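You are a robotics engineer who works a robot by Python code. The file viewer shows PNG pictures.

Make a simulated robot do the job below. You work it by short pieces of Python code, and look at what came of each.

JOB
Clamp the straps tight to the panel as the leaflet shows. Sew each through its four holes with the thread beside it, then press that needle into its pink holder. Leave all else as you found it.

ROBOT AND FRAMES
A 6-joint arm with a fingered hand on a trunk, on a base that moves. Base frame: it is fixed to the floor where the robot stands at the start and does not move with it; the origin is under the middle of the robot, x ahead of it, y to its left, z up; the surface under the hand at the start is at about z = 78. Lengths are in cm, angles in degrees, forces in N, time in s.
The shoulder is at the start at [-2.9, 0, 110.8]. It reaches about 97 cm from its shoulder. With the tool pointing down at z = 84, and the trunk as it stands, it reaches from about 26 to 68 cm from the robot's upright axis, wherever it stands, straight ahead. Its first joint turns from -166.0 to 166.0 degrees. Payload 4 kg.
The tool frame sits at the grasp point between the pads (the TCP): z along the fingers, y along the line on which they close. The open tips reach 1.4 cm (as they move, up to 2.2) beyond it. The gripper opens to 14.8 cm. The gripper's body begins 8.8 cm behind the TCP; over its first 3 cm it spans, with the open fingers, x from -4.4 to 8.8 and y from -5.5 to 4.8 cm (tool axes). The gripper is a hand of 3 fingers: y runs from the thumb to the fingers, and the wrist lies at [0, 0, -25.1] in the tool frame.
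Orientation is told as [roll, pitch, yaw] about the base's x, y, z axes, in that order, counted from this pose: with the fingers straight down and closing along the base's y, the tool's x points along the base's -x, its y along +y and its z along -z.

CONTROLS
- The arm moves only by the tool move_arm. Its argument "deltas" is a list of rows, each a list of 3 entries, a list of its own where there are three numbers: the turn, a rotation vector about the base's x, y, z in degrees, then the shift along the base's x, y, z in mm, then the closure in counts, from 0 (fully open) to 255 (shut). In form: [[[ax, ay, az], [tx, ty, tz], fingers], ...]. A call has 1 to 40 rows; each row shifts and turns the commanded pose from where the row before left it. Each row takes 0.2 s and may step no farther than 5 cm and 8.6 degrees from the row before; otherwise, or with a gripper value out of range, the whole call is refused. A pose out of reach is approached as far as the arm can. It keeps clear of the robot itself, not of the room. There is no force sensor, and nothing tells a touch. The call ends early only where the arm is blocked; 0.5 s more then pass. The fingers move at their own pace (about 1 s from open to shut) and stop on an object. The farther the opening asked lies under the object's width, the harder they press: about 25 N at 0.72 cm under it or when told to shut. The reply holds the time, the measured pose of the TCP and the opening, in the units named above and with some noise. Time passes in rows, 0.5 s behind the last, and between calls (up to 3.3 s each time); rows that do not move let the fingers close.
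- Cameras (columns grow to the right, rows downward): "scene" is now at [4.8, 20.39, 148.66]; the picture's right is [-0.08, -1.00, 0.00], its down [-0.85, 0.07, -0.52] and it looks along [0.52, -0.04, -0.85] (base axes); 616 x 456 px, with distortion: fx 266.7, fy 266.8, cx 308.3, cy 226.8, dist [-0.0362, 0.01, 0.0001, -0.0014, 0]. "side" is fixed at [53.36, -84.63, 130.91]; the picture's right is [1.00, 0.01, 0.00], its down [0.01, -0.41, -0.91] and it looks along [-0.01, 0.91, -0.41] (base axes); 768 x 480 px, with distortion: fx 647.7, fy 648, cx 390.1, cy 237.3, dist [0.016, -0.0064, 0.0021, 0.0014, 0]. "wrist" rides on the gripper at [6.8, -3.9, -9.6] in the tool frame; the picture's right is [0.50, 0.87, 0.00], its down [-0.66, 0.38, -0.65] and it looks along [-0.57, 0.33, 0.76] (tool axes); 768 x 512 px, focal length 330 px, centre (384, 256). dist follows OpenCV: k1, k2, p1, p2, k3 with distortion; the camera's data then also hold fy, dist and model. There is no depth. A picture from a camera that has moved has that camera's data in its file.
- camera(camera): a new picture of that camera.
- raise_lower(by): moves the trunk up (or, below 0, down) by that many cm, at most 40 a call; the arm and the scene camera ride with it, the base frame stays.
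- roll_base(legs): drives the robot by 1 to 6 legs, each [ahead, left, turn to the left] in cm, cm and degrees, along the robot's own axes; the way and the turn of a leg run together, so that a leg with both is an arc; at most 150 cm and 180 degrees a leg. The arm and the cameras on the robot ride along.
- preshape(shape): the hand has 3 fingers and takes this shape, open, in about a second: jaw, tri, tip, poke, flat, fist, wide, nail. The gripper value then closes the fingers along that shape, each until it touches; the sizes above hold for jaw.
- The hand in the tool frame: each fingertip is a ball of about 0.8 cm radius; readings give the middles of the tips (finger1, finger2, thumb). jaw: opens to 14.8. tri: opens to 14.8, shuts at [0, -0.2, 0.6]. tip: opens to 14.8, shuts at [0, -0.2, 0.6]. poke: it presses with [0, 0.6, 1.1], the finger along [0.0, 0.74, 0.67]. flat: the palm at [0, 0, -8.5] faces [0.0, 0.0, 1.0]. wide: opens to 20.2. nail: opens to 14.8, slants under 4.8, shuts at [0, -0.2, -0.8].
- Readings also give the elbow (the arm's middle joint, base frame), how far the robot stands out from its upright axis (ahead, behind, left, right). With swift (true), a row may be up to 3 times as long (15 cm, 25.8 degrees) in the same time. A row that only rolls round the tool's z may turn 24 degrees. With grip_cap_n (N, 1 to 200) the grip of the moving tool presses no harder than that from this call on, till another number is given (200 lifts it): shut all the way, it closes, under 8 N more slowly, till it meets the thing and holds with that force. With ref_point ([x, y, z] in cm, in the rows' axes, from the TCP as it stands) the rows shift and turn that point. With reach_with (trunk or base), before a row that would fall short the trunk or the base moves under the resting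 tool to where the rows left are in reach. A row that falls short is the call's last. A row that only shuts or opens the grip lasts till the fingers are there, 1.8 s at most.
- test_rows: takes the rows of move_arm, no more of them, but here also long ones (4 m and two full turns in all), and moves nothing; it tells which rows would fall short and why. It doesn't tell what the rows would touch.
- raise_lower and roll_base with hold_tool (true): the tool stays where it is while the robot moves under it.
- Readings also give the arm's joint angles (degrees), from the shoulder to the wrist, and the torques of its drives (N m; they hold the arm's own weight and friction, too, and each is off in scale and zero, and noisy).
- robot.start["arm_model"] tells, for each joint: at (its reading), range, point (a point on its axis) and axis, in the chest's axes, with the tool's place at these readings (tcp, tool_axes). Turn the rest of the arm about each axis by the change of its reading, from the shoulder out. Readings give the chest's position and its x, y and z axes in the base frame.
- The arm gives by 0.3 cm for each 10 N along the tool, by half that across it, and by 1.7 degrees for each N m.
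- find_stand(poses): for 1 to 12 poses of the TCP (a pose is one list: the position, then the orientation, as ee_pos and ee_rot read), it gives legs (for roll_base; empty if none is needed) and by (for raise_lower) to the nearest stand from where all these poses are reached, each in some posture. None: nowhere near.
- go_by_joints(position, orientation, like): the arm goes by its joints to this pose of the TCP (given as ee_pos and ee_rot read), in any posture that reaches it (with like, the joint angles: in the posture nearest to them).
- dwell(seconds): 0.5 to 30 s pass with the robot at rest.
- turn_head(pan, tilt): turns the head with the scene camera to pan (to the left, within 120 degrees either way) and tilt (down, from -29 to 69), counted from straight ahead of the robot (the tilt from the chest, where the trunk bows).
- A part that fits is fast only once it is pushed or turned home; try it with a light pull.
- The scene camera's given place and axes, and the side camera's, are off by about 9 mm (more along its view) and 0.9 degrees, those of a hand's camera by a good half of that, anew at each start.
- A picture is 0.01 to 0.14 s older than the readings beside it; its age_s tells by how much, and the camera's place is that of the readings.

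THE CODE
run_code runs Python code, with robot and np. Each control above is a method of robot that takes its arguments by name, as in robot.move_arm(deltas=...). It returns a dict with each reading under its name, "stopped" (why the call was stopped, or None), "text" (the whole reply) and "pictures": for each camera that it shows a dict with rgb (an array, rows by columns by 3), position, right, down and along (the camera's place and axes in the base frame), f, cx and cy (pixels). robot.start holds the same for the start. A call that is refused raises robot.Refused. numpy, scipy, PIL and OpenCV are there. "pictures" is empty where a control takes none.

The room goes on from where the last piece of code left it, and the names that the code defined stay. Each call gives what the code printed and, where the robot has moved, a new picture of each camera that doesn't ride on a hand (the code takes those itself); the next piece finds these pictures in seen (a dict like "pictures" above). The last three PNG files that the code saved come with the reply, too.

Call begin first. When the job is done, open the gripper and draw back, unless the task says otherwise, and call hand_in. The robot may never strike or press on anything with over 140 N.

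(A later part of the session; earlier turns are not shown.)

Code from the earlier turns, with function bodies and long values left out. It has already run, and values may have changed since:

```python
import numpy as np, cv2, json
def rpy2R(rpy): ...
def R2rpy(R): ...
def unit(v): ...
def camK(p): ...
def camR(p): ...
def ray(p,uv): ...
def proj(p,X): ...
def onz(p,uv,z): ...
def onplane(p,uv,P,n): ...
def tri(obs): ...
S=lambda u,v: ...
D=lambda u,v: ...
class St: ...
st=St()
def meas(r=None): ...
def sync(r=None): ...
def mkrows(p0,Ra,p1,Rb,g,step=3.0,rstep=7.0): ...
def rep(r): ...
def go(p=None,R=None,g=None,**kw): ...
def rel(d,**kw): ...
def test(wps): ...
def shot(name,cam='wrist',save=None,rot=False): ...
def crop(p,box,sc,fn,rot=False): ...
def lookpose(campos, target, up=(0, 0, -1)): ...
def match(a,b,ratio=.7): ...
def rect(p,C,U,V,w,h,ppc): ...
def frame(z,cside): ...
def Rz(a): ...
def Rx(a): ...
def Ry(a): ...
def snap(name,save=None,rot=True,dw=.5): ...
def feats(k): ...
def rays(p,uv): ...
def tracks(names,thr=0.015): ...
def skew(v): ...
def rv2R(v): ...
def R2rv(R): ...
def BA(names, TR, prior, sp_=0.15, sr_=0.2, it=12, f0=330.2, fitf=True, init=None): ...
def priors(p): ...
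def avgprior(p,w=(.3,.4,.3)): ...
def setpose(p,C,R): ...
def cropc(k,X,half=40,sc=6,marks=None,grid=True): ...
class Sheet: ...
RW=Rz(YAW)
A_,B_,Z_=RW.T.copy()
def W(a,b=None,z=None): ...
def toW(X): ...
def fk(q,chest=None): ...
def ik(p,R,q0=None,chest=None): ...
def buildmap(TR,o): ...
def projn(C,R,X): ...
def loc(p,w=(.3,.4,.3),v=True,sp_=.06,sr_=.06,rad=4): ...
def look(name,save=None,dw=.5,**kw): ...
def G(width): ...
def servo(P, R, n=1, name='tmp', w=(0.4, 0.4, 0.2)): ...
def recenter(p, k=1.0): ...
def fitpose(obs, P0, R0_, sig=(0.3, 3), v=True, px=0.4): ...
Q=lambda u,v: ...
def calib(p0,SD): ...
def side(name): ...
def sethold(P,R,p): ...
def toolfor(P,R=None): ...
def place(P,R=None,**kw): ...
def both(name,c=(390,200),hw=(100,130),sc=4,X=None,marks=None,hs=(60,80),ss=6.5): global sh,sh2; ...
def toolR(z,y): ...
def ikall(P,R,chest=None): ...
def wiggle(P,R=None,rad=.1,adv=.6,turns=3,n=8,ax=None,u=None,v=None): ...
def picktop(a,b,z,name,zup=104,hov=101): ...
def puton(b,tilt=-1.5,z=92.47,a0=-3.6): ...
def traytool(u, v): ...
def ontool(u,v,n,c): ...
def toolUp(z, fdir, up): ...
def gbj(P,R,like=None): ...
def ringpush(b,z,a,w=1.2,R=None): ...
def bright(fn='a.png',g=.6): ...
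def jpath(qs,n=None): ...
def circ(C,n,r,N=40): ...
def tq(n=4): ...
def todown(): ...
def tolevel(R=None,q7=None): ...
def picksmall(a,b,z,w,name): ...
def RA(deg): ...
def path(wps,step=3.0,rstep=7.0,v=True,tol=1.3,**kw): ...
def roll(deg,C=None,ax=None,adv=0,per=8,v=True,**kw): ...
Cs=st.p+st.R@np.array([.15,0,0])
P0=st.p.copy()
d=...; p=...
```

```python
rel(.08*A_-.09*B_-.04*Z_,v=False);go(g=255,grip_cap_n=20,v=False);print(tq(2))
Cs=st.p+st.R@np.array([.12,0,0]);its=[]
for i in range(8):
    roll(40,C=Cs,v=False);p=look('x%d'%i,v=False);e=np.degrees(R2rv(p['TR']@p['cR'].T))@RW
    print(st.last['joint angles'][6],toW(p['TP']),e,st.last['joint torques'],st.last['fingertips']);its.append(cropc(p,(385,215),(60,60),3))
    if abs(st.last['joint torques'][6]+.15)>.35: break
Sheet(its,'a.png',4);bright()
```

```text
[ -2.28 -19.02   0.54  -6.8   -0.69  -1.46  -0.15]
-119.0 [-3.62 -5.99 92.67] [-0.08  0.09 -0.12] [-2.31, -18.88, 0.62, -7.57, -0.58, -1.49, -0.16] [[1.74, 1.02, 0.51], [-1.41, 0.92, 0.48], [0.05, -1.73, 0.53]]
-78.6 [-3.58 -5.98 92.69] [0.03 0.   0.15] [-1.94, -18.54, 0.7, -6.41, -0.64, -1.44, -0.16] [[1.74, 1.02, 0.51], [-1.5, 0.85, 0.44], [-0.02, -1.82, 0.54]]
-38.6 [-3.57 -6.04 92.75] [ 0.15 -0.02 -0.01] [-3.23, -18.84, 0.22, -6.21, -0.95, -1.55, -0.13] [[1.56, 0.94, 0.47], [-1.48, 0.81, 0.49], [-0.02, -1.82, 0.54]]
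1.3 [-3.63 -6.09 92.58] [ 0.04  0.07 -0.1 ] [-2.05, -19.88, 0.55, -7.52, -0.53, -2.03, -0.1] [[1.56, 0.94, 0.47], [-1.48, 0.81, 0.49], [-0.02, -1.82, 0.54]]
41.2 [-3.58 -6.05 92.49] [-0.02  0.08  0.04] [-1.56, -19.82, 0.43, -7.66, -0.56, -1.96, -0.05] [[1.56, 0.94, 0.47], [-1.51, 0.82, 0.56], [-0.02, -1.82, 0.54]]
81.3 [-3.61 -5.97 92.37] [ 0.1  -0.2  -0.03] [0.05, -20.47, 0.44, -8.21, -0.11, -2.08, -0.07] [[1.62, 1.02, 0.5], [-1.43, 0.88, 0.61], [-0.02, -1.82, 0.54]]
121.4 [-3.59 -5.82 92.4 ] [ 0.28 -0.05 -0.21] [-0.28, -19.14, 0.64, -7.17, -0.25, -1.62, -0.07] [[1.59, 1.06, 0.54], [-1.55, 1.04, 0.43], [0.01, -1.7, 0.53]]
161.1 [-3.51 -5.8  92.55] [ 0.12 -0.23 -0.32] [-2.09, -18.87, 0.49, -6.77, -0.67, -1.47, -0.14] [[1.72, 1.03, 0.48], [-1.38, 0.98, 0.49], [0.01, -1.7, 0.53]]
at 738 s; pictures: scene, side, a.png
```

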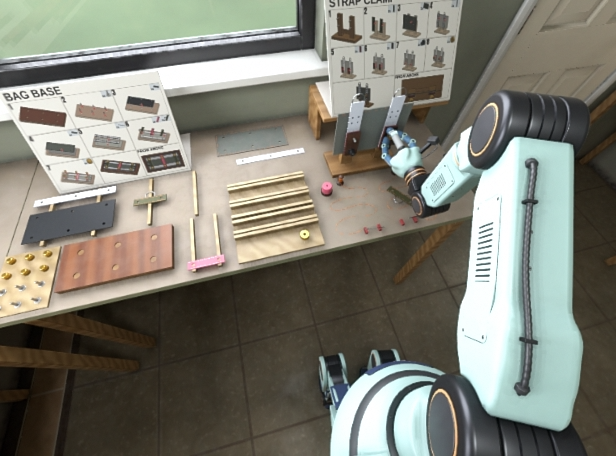

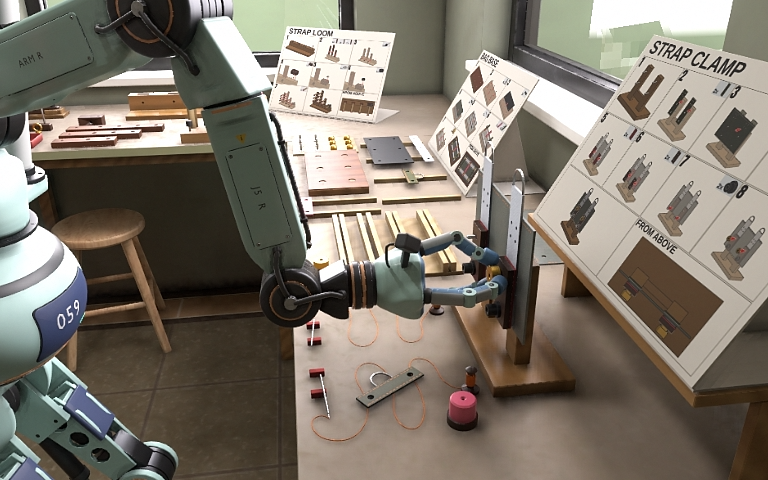

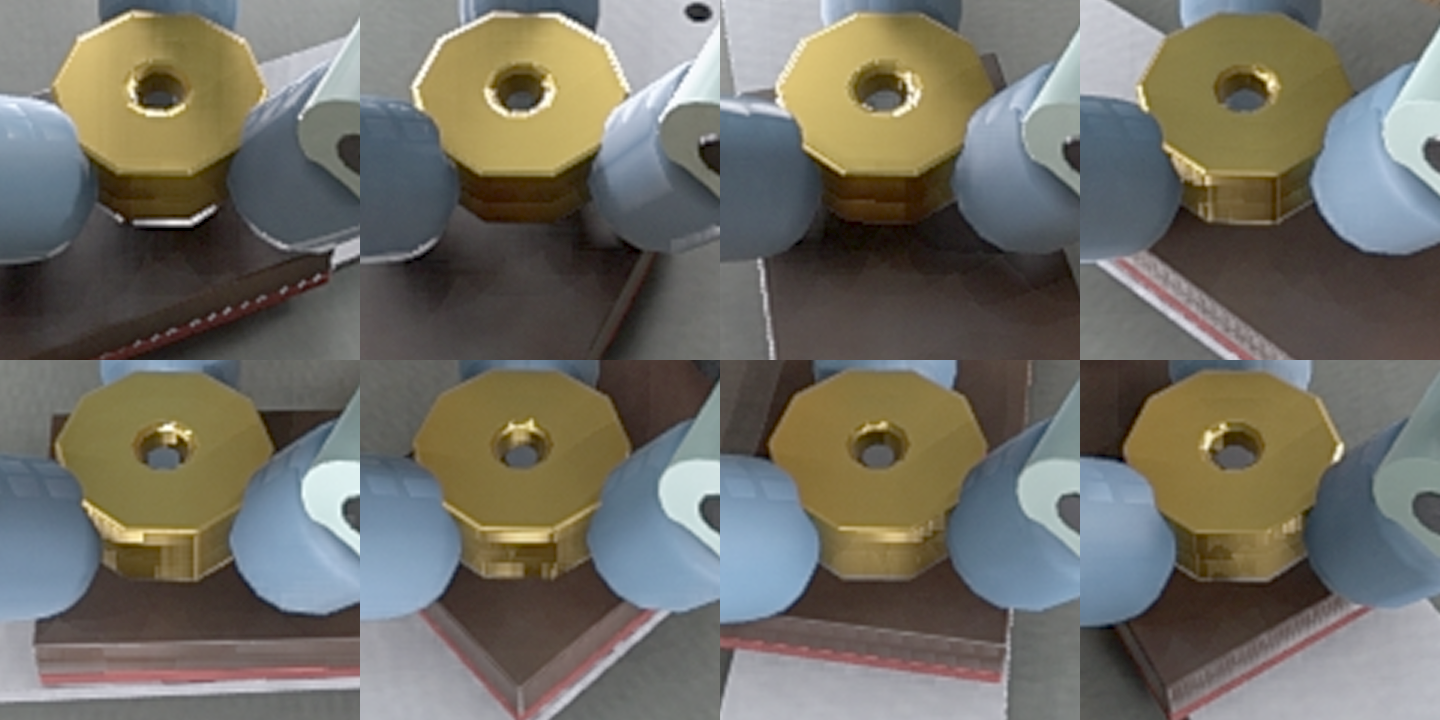

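```python
import inspect
print(toW(st.p), st.g)
print({k:v for k,v in st.last.items() if k not in ('pictures','text')})
```

```text
[-3.47 -5.75 92.55] 255
{'stopped': None, 't': 737.7, 'ee_pos': [65.02, -10.85, 92.45], 'ee_rot': [-90.4, 28.1, 99.2], 'grip_width': 2.29, 'shape': 'jaw', 'fingertips': [[1.72, 1.03, 0.48], [-1.38, 0.98, 0.49], [0.01, -1.7, 0.53]], 'joint angles': [17.4, 54.3, 0.0, 102.6, -27.2, -77.9, 161.1], 'joint torques': [-2.09, -18.87, 0.49, -6.77, -0.67, -1.47, -0.14], 'elbow': [28.11, -9.95, 124.76], 'trunk travel left (down, up)': [-25.9, 5.8], 'robot x, y, heading': [-2.21, -0.09, -0.0], 'stands out': [69.0, 28.8, 33.9, 26.0], 'chest position': [-7.92, -0.02, 111.18], 'chest axes': [[0.9891, -0.0015, -0.1472], [0.0016, 1.0, 0.0003], [0.1472, -0.0006, 0.9891]], 'head pan, tilt': [-4.6, 58.6]}
at 738 s; pictures: none, as the robot has not moved
```

```python
print(tq(2))
for d in [-.1,-.1,-.1,-.15]:
    rel(A_*d,v=False); t=tq(2); print(np.round(toW(st.p),2), np.round(toW(np.array(st.last['ee_pos'])),2), np.round(t,2), st.last['grip_width'])
p=both('n1pull')
```

```text
[ -2.39 -18.76   0.42  -6.71  -0.69  -1.46  -0.1 ]
[-3.57 -5.75 92.55] [-3.6  -5.78 92.48] [ -2.22 -18.78   0.36  -5.98  -0.8   -1.6   -0.1 ] 2.3
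[-3.67 -5.75 92.55] [-3.63 -5.79 92.46] [ -0.3  -18.15   0.52  -4.75  -0.5   -1.39  -0.04] 2.24
[-3.77 -5.75 92.55] [-3.63 -5.79 92.45] [  0.12 -17.7    0.66  -4.11  -0.4   -1.21  -0.1 ] 2.24
[-3.92 -5.75 92.55] [-3.57 -5.87 92.57] [  0.4  -16.98   0.45  -2.38  -0.64  -1.23  -0.1 ] 2.23
loc n 5 corr [ 0.05 -0.01 -0.01  0.05  0.01 -0.04] tool W [-3.63 -5.79 92.56] vs cmd [ 0.29 -0.03  0.01] [ 0.26 -0.15 -0.3 ]
at 746 s; pictures: scene, side, a.png
```

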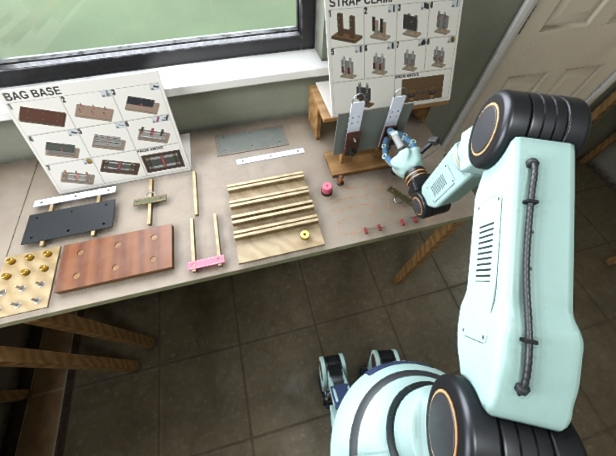

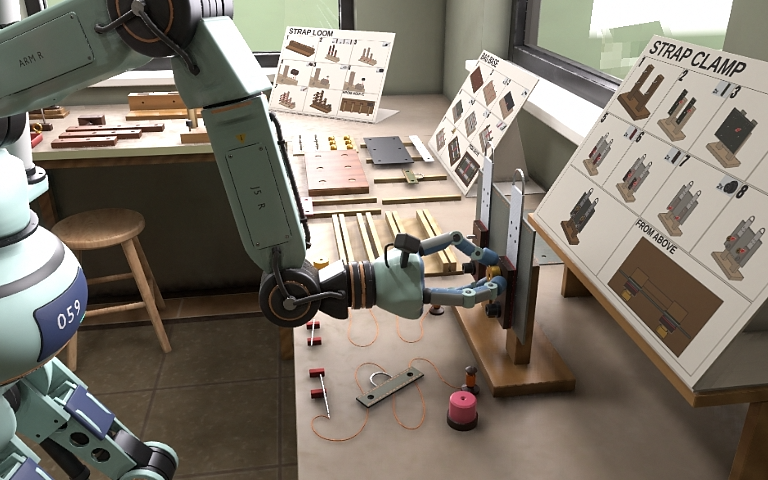

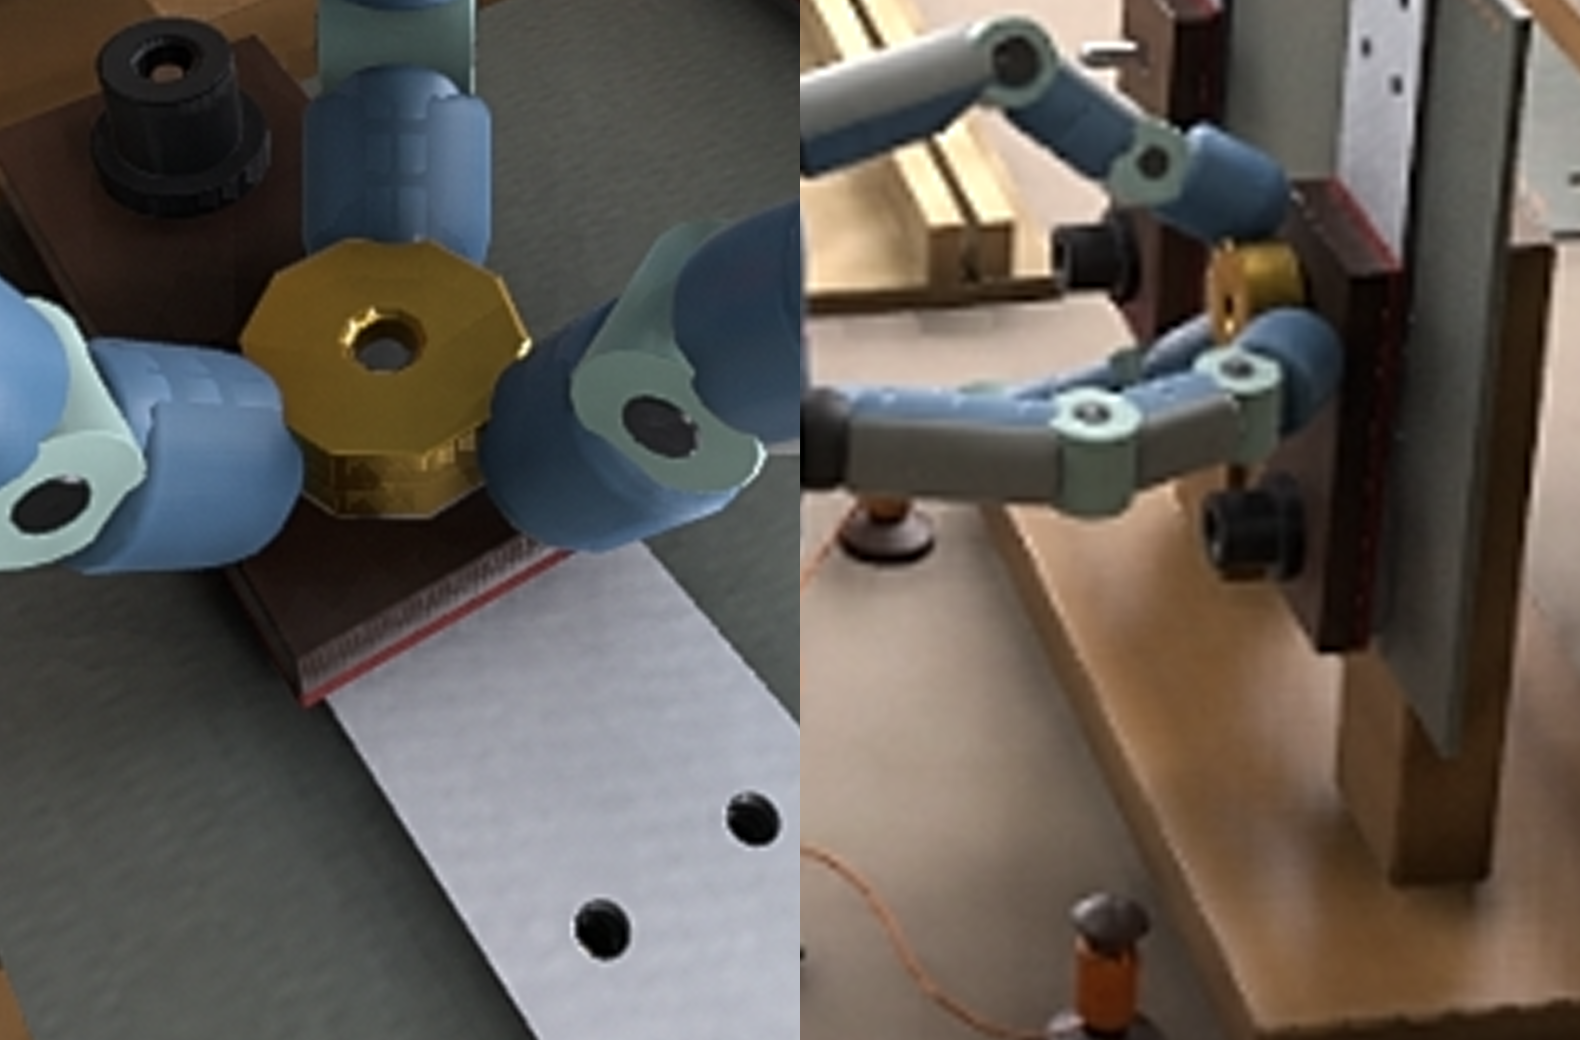

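```python
print(toW(p['TP']+p['TR']@[.15,0,0]))
rel(A_*.3,v=False)
Cn=st.p+st.R@[.15,0,0];print(toW(Cn))
go(g=G(3.3),v=False);print(st.last['fingertips'],st.last['grip_width'])
p=look('n1o');i1=cropc(p,(390,200),(100,110),3)
roll(-320,C=Cn)
p=look('n1o2');i2=cropc(p,(390,200),(100,110),3)
Sheet([i1,i2],'a.png');print(st.last['joint angles'])
```

```text
[-3.63 -5.92 92.63]
[-3.62 -5.88 92.62]
[[2.08, 1.31, 0.59], [-1.97, 1.15, 0.6], [-0.02, -2.4, 0.58]] 3.34
loc n 5 corr [-0.01 -0.03  0.01  0.02  0.01 -0.03] tool W [-3.6  -5.8  92.57] vs cmd [ 0.02 -0.04  0.02] [ 0.29 -0.15 -0.28]
t757 pos [ 64.94 -10.88  92.72] rot [-90.  -12.1  99.5] err [-0.04 -0.08  0.07] [ 0.22  0.15 -0.15] w 3.47 q [17.5, 53.8, 0.0, 102.9, -27.6, -77.5, -158.7] 
loc n 4 corr [ 0.05 -0.05  0.01  0.04  0.02 -0.04] tool W [-3.59 -5.84 92.7 ] vs cmd [ 0.03 -0.1   0.05] [ 0.23  0.11 -0.13]
[17.6, 53.8, 0.0, 102.9, -27.6, -77.5, -158.6]
at 758 s; pictures: scene, side, a.png
```

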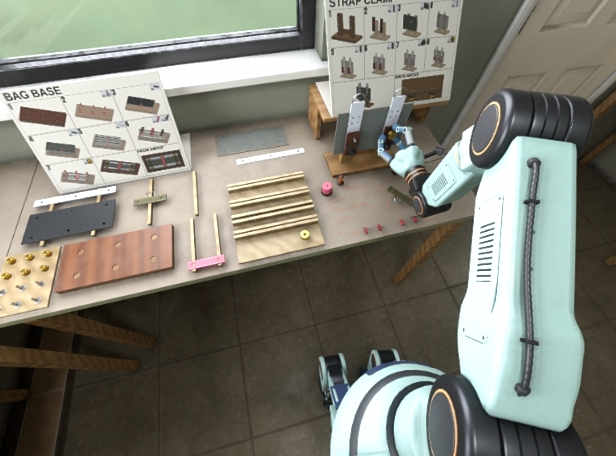

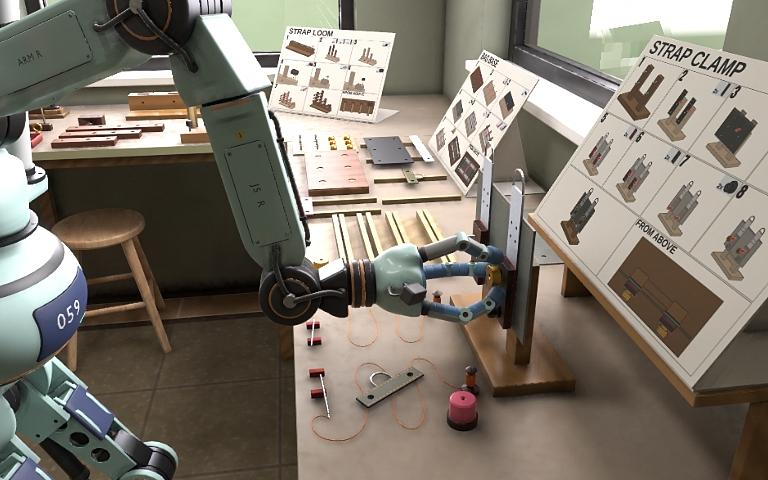

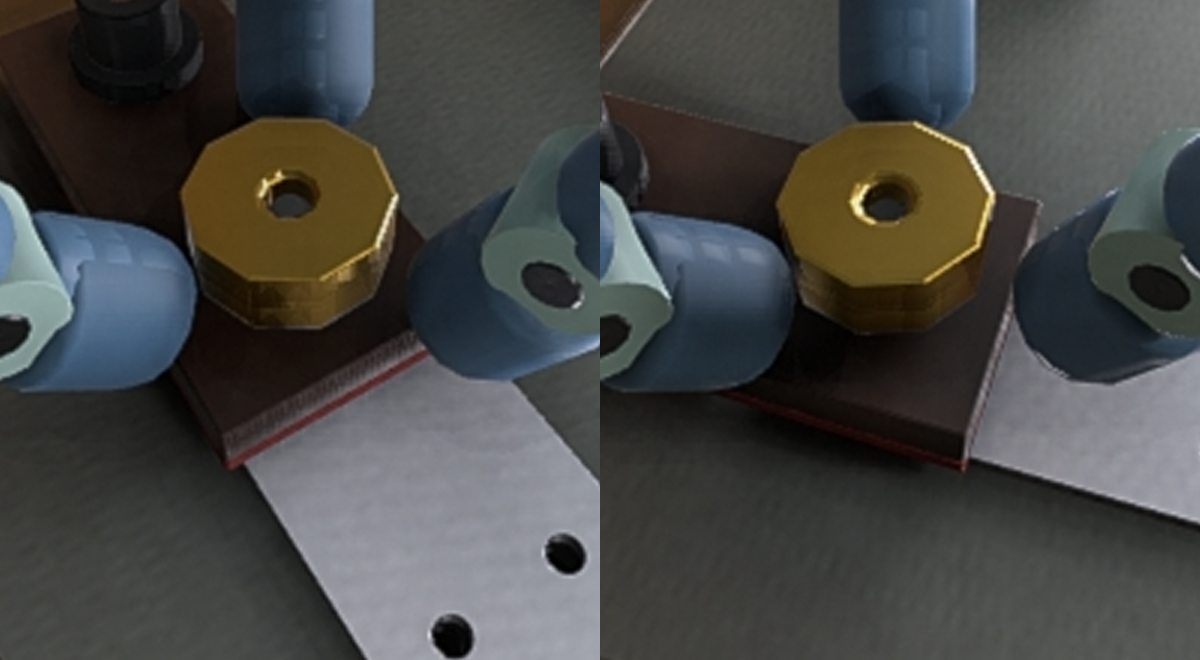

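```python
go(g=255,grip_cap_n=25,v=False);print(st.last['fingertips'],st.last['grip_width'])
ims=[cropc(look('n1t0'),(390,200),(70,70),2.5)]
for i in range(8):
    r=roll(40,C=Cn,adv=.01,v=False);t=tq(1)
    print(i,np.round(toW(np.array(st.last['ee_pos'])),2),st.last['joint angles'][6],r['joint torques'][6],np.round(t,2),st.last['grip_width'],st.last['fingertips'])
    ims.append(cropc(snap('n1t%d'%(i+1)),(390,200),(70,70),2.5))
    if abs(t[6])>.9: break
Sheet(ims,'a.png',cols=3)
```

```text
[[1.79, 1.07, 0.52], [-1.4, 0.67, 0.54], [-0.02, -1.72, 0.52]] 2.34
loc n 2 corr [ 0.04 -0.03 -0.    0.02  0.02 -0.03] tool W [-3.5 -5.8 92.7] vs cmd [ 0.12 -0.06  0.05] [ 0.29  0.13 -0.14]
0 [-3.67 -5.95 92.74] -118.4 -0.16 [  1.34 -15.93   0.59  -2.64  -0.29  -0.45  -0.14] 2.37 [[1.77, 0.91, 0.5], [-1.28, 0.82, 0.39], [0.05, -1.66, 0.57]]
1 [-3.55 -6.22 92.87] -78.5 -0.06 [ -0.6  -16.1    0.38  -2.65  -0.79  -0.6   -0.09] 2.4 [[1.77, 0.91, 0.5], [-1.36, 0.83, 0.34], [0.02, -1.63, 0.44]]
2 [-3.6  -6.29 92.72] -38.5 -0.07 [ -1.69 -17.5    0.51  -3.19  -1.06  -1.48  -0.08] 2.33 [[1.77, 0.91, 0.5], [-1.48, 0.81, 0.58], [0.03, -1.62, 0.5]]
3 [-3.47 -6.41 92.31] 1.5 -0.1 [ -1.38 -18.45   0.5   -4.58  -0.72  -1.82  -0.06] 2.33 [[1.77, 0.91, 0.5], [-1.48, 0.81, 0.58], [0.03, -1.62, 0.5]]
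4 [-3.59 -6.09 92.2 ] 41.6 -0.03 [  0.07 -19.44   0.39  -5.89  -0.3   -2.19  -0.07] 2.44 [[1.77, 0.91, 0.5], [-1.48, 0.81, 0.58], [0.1, -1.57, 0.43]]
5 [-3.55 -6.01 92.2 ] 81.6 -0.03 [  1.88 -19.42   0.64  -6.22   0.06  -1.97  -0.05] 2.43 [[1.77, 0.91, 0.5], [-1.48, 0.81, 0.58], [0.1, -1.57, 0.43]]
6 [-3.58 -5.9  92.32] 121.5 -0.06 [  3.5  -18.6    0.5   -5.51   0.37  -1.48  -0.09] 2.31 [[1.77, 0.91, 0.5], [-1.48, 0.81, 0.58], [-0.03, -1.68, 0.5]]
7 [-3.54 -5.66 92.47] 161.3 -0.14 [  3.01 -17.22   0.56  -4.91   0.37  -0.84  -0.12] 2.34 [[1.77, 0.91, 0.5], [-1.48, 0.81, 0.58], [-0.03, -1.68, 0.5]]
at 779 s; pictures: scene, side, a.png
```

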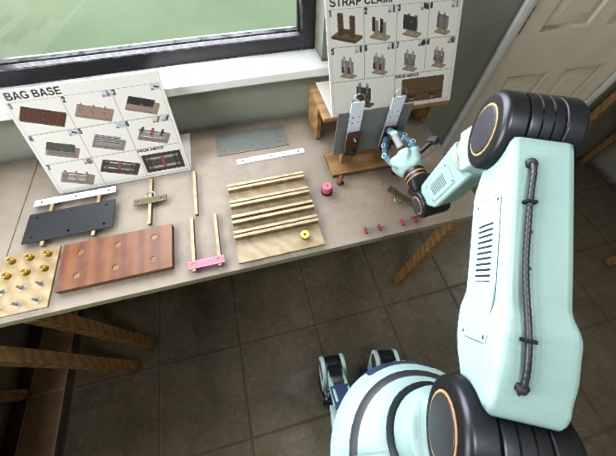

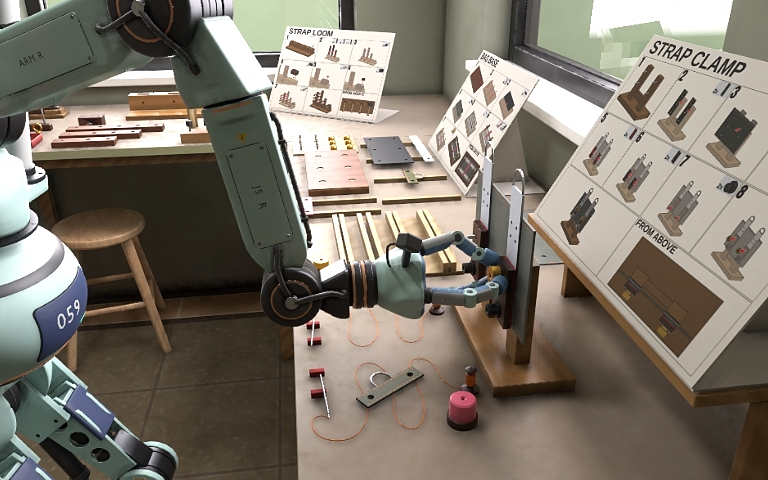

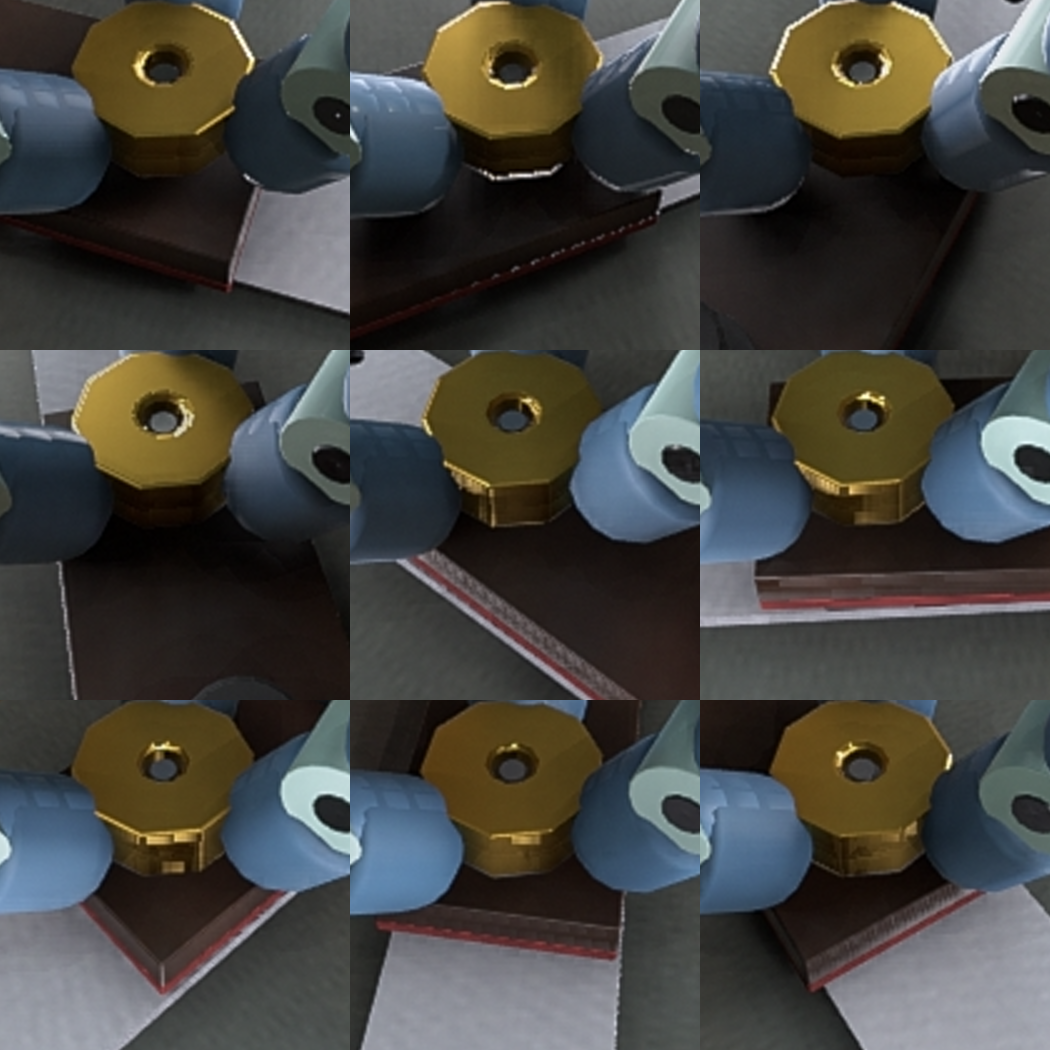

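```python
def stroke(Cn,name,n=8,cap=25,back=320,lim=.7,adv=.012):
    go(g=G(3.3),v=False)
    q7=st.last['joint angles'][6]
    go(Cn-st.R@[.17,0,0],v=False)
    roll(-(q7+159),C=Cn,v=False)
    go(g=255,grip_cap_n=cap,v=False);print(st.last['fingertips'],st.last['grip_width'])
    ims=[cropc(snap(name+'0'),(388,190),(70,70),2.5)]
    for i in range(n):
        r=roll(40,C=Cn,adv=adv,v=False);t=tq(1)
        print(i,np.round(toW(np.array(st.last['ee_pos'])),2),st.last['joint angles'][6],r['joint torques'][6],np.round(t,2),st.last['grip_width'])
        ims.append(cropc(snap(name+'%d'%(i+1)),(388,190),(70,70),2.5))
        if abs(t[6])>lim: break
    Sheet(ims,'a.png',cols=3)
Cn=W(-3.5,-5.94,92.5)
stroke(Cn,'n1u')
```

```text
[[1.64, 0.99, 0.57], [-1.48, 0.84, 0.5], [-0.04, -1.87, 0.5]] 2.23
0 [-3.51 -5.8  92.71] -118.6 -0.17 [  2.44 -16.5    0.35  -3.34  -0.04  -0.68  -0.14] 2.24
1 [-3.54 -5.95 92.64] -78.3 -0.04 [  0.58 -15.73   0.62  -3.43  -0.37  -0.26  -0.08] 2.25
2 [-3.46 -6.17 92.67] -38.3 -0.07 [ -0.96 -15.73   0.45  -3.19  -0.62  -0.36  -0.1 ] 2.25
3 [-3.43 -6.33 92.38] 1.6 -0.04 [ -1.14 -16.56   0.46  -3.67  -0.61  -0.53  -0.03] 2.19
4 [-3.35 -6.19 92.22] 41.6 -0.02 [  0.42 -17.76   0.28  -3.98  -0.33  -1.15  -0.02] 2.2
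5 [-3.42 -6.04 92.24] 81.1 -0.07 [  1.64 -18.37   0.48  -5.04   0.05  -1.01  -0.04] 2.21
6 [-3.35 -5.84 92.32] 121.0 -0.09 [  1.43 -17.56   0.75  -5.21  -0.06  -0.93  -0.1 ] 2.2
7 [-3.38 -5.82 92.33] 161.4 -0.05 [  1.05 -16.24   0.51  -3.76  -0.11  -0.41  -0.04] 2.22
at 812 s; pictures: scene, side, a.png
```

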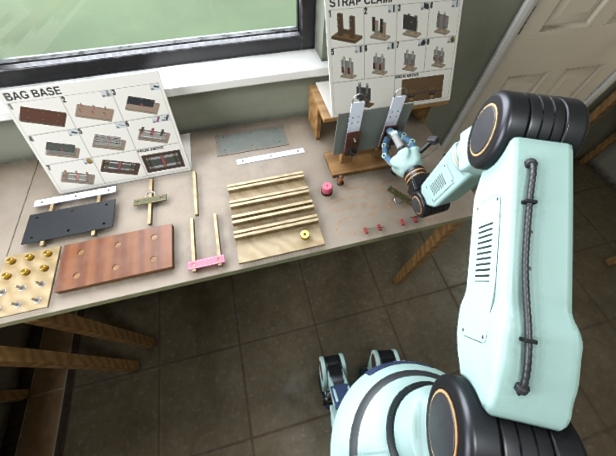

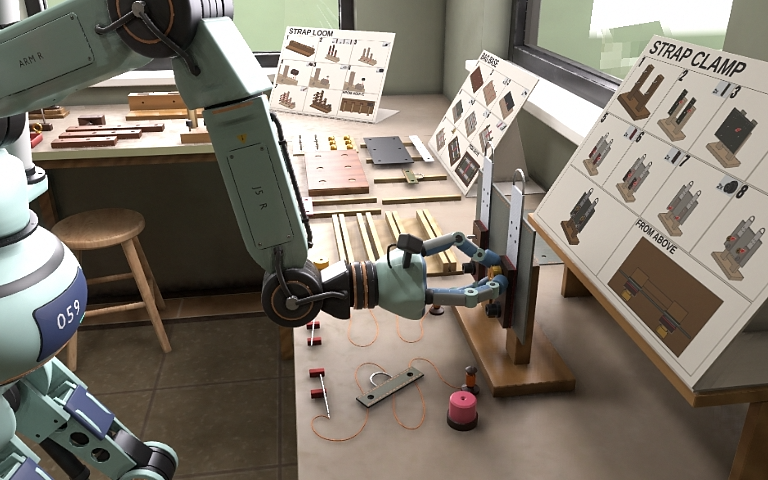

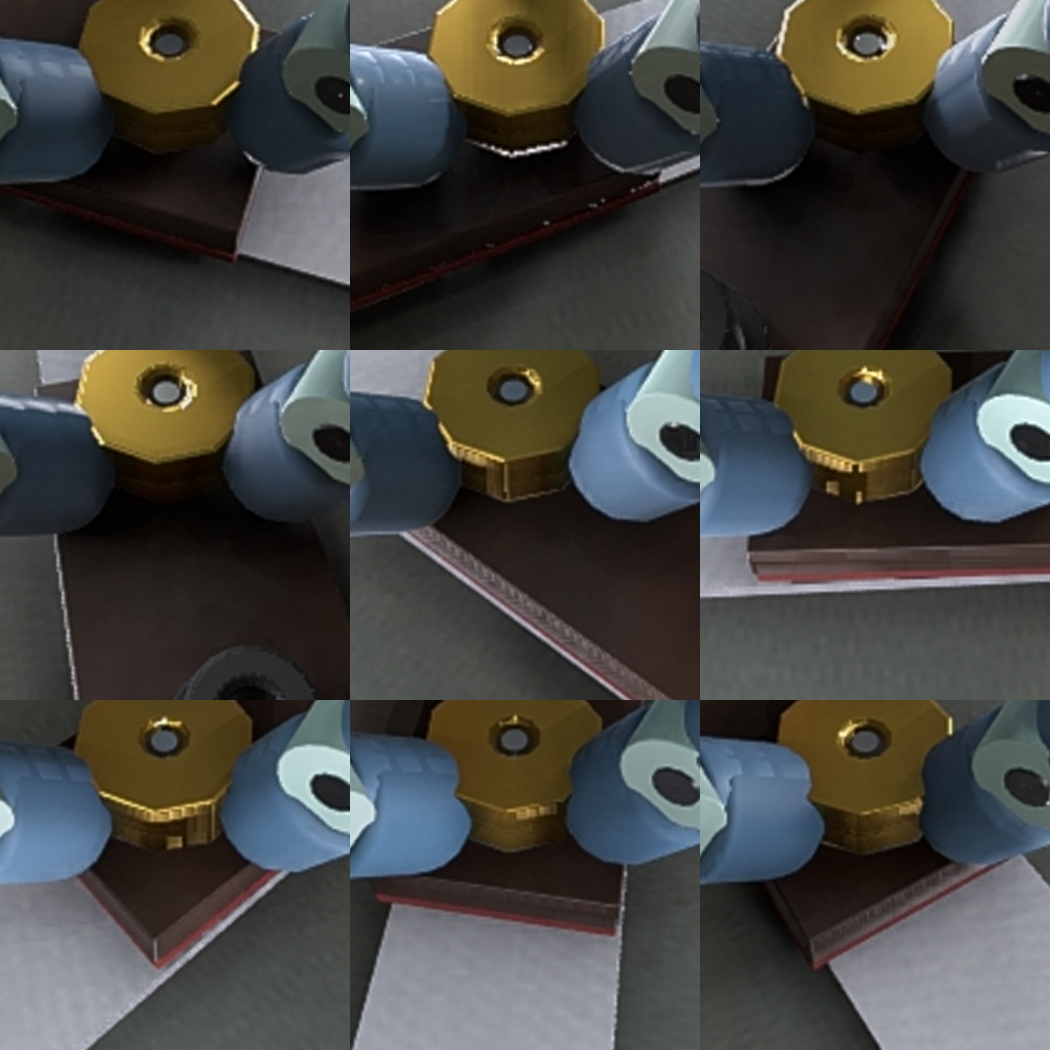

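```python
Cn=W(-3.45,-5.96,92.45)
stroke(Cn,'n1v')
```

```text
[[1.48, 0.88, 0.49], [-1.49, 0.93, 0.5], [0.04, -2.06, 0.46]] 2.55
0 [-3.43 -5.77 92.51] -118.7 -0.04 [  2.74 -18.09   0.51  -4.86   0.24  -1.23  -0.11] 2.57
1 [-3.24 -5.91 92.57] -78.5 -0.04 [  4.58 -17.43   0.41  -5.58   0.75  -0.73  -0.05] 2.53
2 [-3.39 -5.96 92.74] -38.5 0.05 [  4.43 -16.07   0.55  -3.85   0.72  -0.14   0.06] 2.45
3 [-3.27 -6.14 92.68] 1.5 0.13 [  1.01 -14.46   0.51  -2.6   -0.19   0.39   0.15] 2.38
4 [-3.32 -6.3  92.72] 41.2 0.26 [ -0.28 -14.49   0.57  -1.28  -0.54   0.25   0.24] 2.39
5 [-3.32 -5.5  92.55] 81.7 -0.1 [  9.33 -13.42   0.65  -3.33   1.77   1.55  -0.14] 2.17
6 [-3.3  -5.36 92.73] 121.5 0.01 [ 10.44 -12.87   0.51  -2.78   2.15   2.3    0.02] 2.0
7 [-3.42 -5.27 93.1 ] 160.9 0.23 [ 9.29 -8.15  0.55  1.03  1.62  3.82  0.19] 1.35
at 844 s; pictures: scene, side, a.png
```

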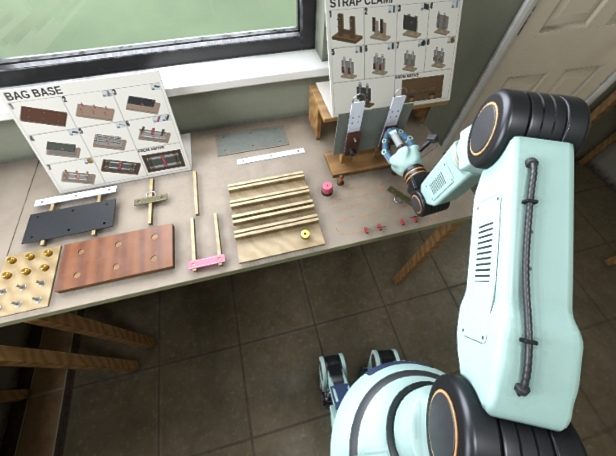

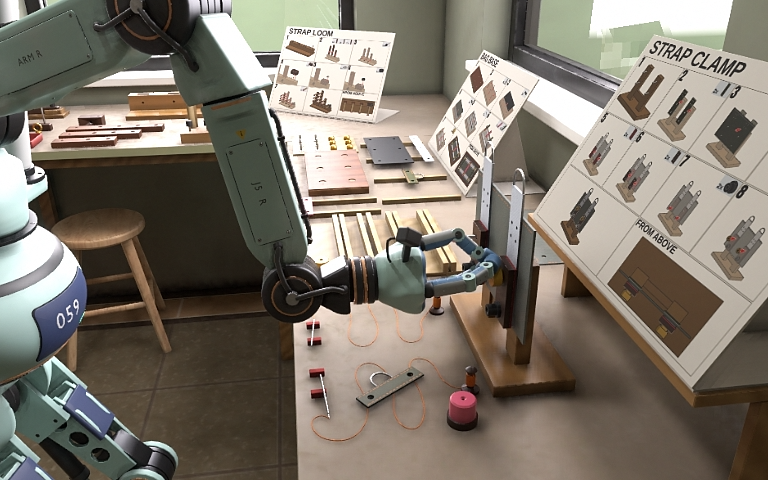

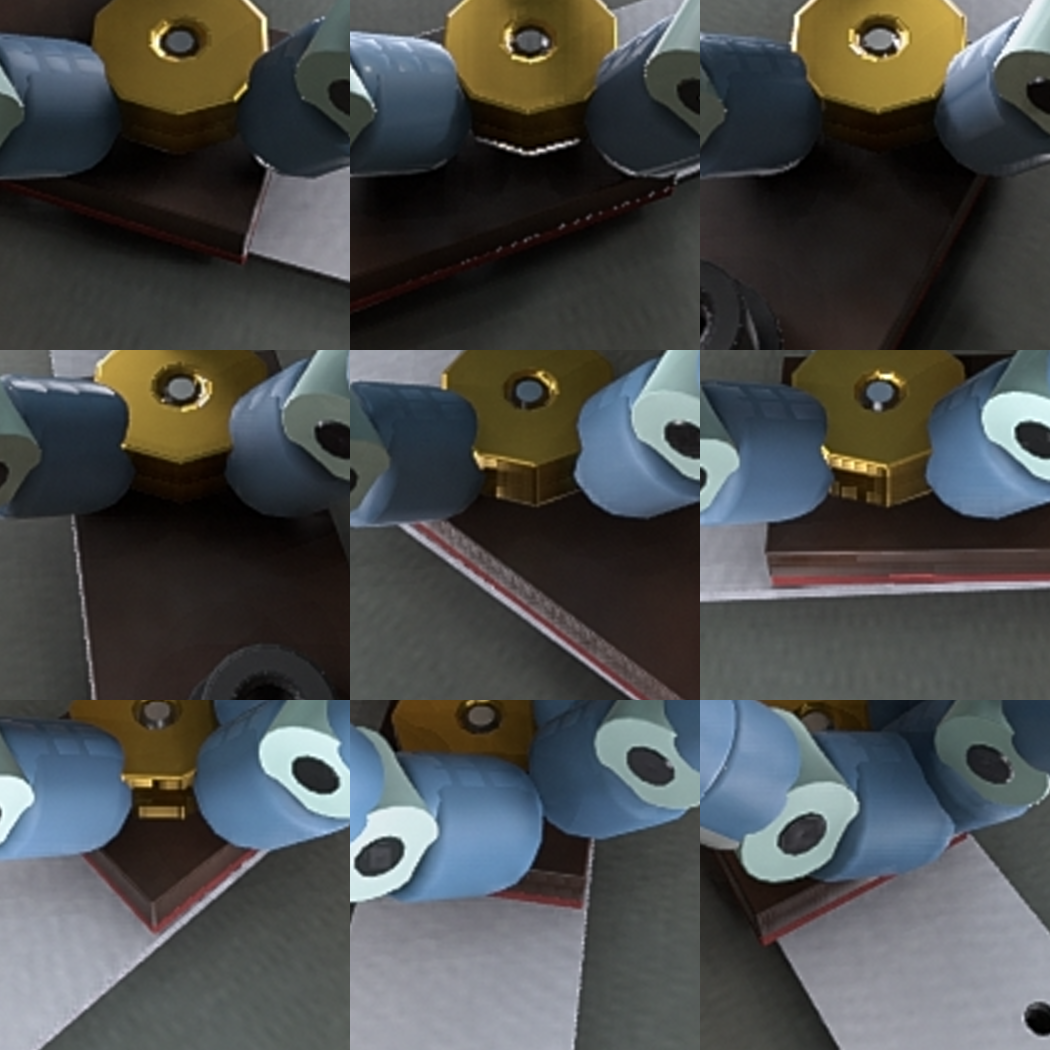

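```python
go(g=G(3.3),v=False);print(st.last['fingertips'],st.last['grip_width'])
print(tq(1))
p=both('n1w');print(toW(st.p))
```

```text
[[1.48, -0.48, -0.17], [-2.11, 1.3, 0.57], [-0.03, -2.42, 0.51]] 3.39
[ 13.57 -10.46   0.4   -5.32   3.65   4.34   0.38]
loc n 2 corr [-0.04  0.02  0.05  0.08 -0.    0.06] tool W [-3.75 -5.09 92.87] vs cmd [-0.39  0.73  0.5 ] [-0.08 -0.64  0.16]
[-3.35 -5.81 92.37]
at 846 s; pictures: scene, side, a.png
```

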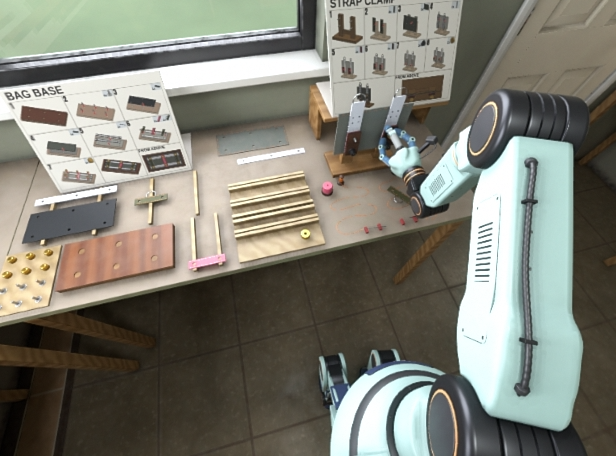

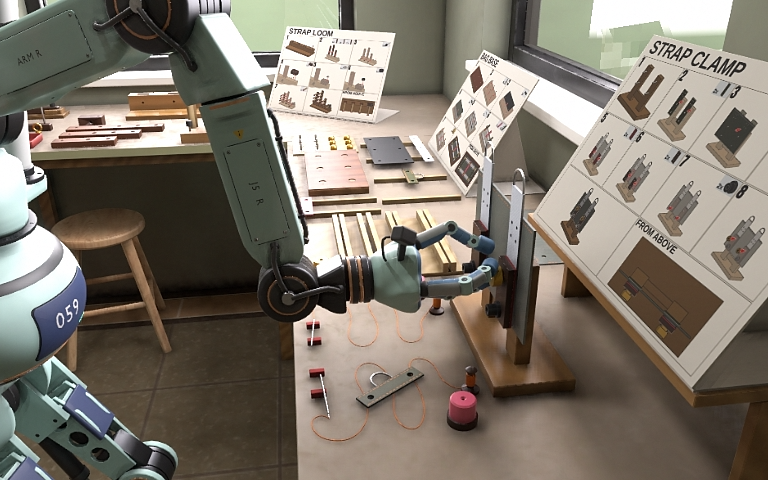

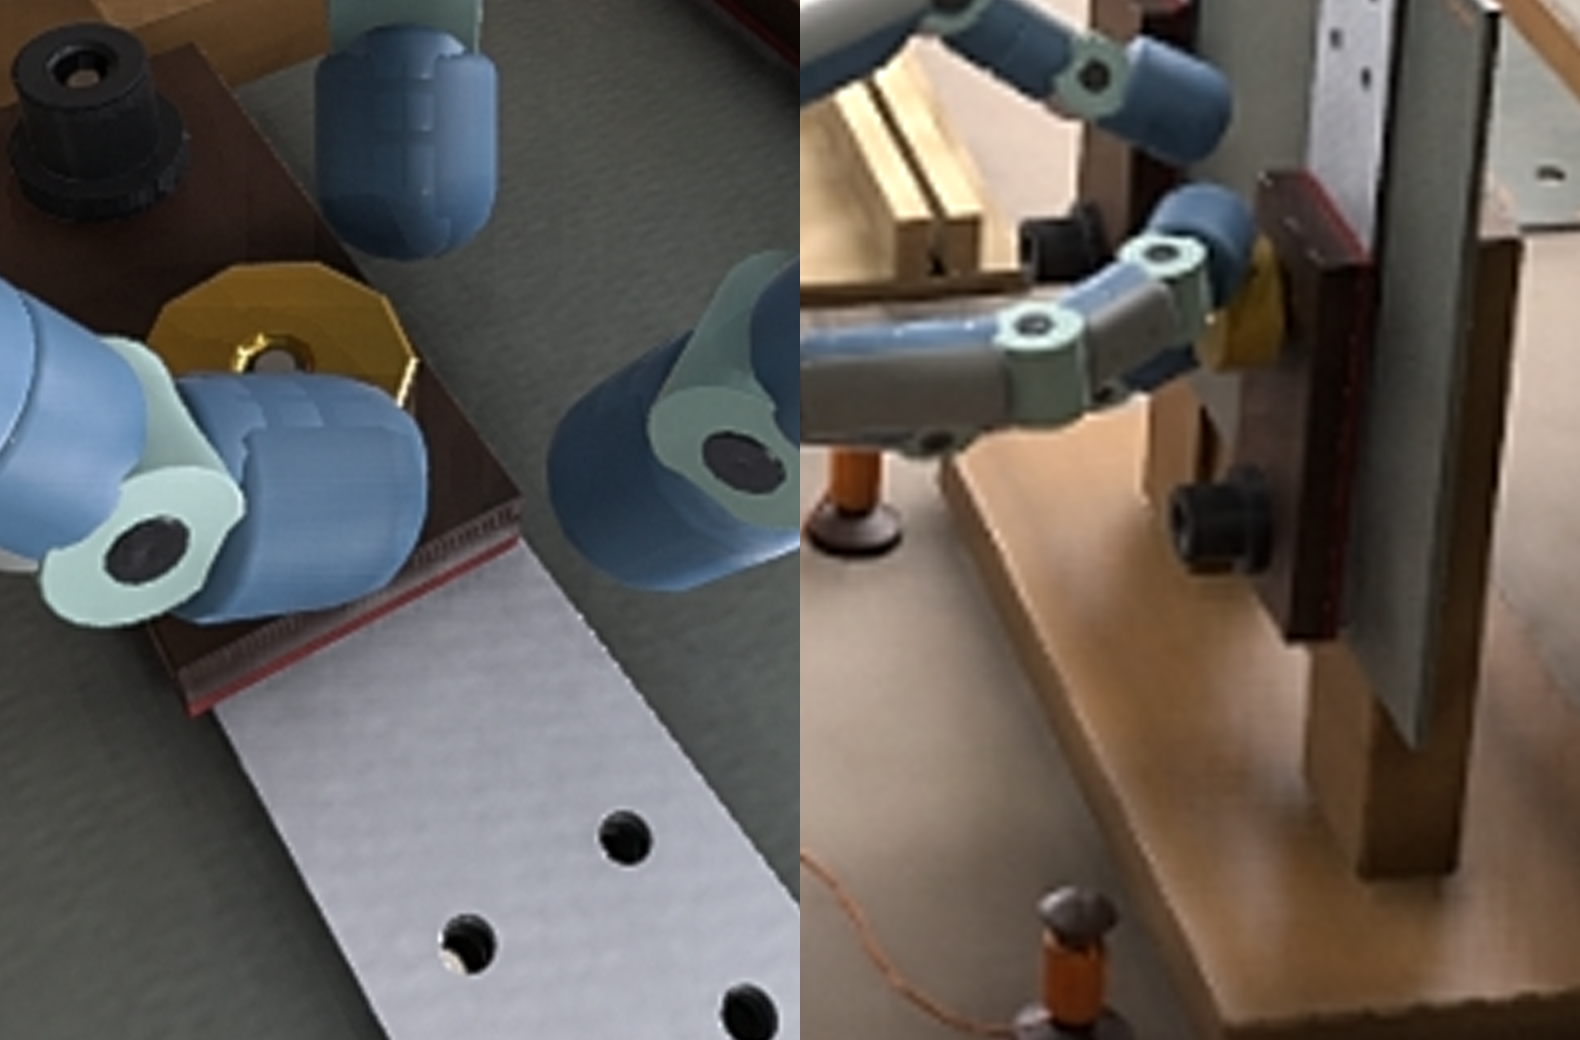

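```python
go(st.p-A_*2.0+B_*.3+Z_*.2,step=.4);print(st.last['fingertips'],st.last['grip_width'],tq(1))
p=both('n1x')
```

```text
t848 pos [ 63.22 -11.01  92.47] rot [-90.   28.1  99.4] err [-0.01 -0.14 -0.1 ] [ 0.54  0.11 -0.3 ] w 3.45 q [18.2, 53.3, 0.0, 106.0, -28.0, -79.9, 160.1] 
[[2.14, 1.3, 0.65], [-2.11, 1.3, 0.57], [-0.01, -2.45, 0.49]] 3.45 [  0.72 -17.28   0.58  -4.82  -0.11  -1.12  -0.11]
loc n 7 corr [ 0.06 -0.03  0.02  0.1   0.   -0.05] tool W [-5.3  -5.61 92.56] vs cmd [ 0.06 -0.1  -0.01] [ 0.51  0.01 -0.22]
at 849 s; pictures: scene, side, a.png
```

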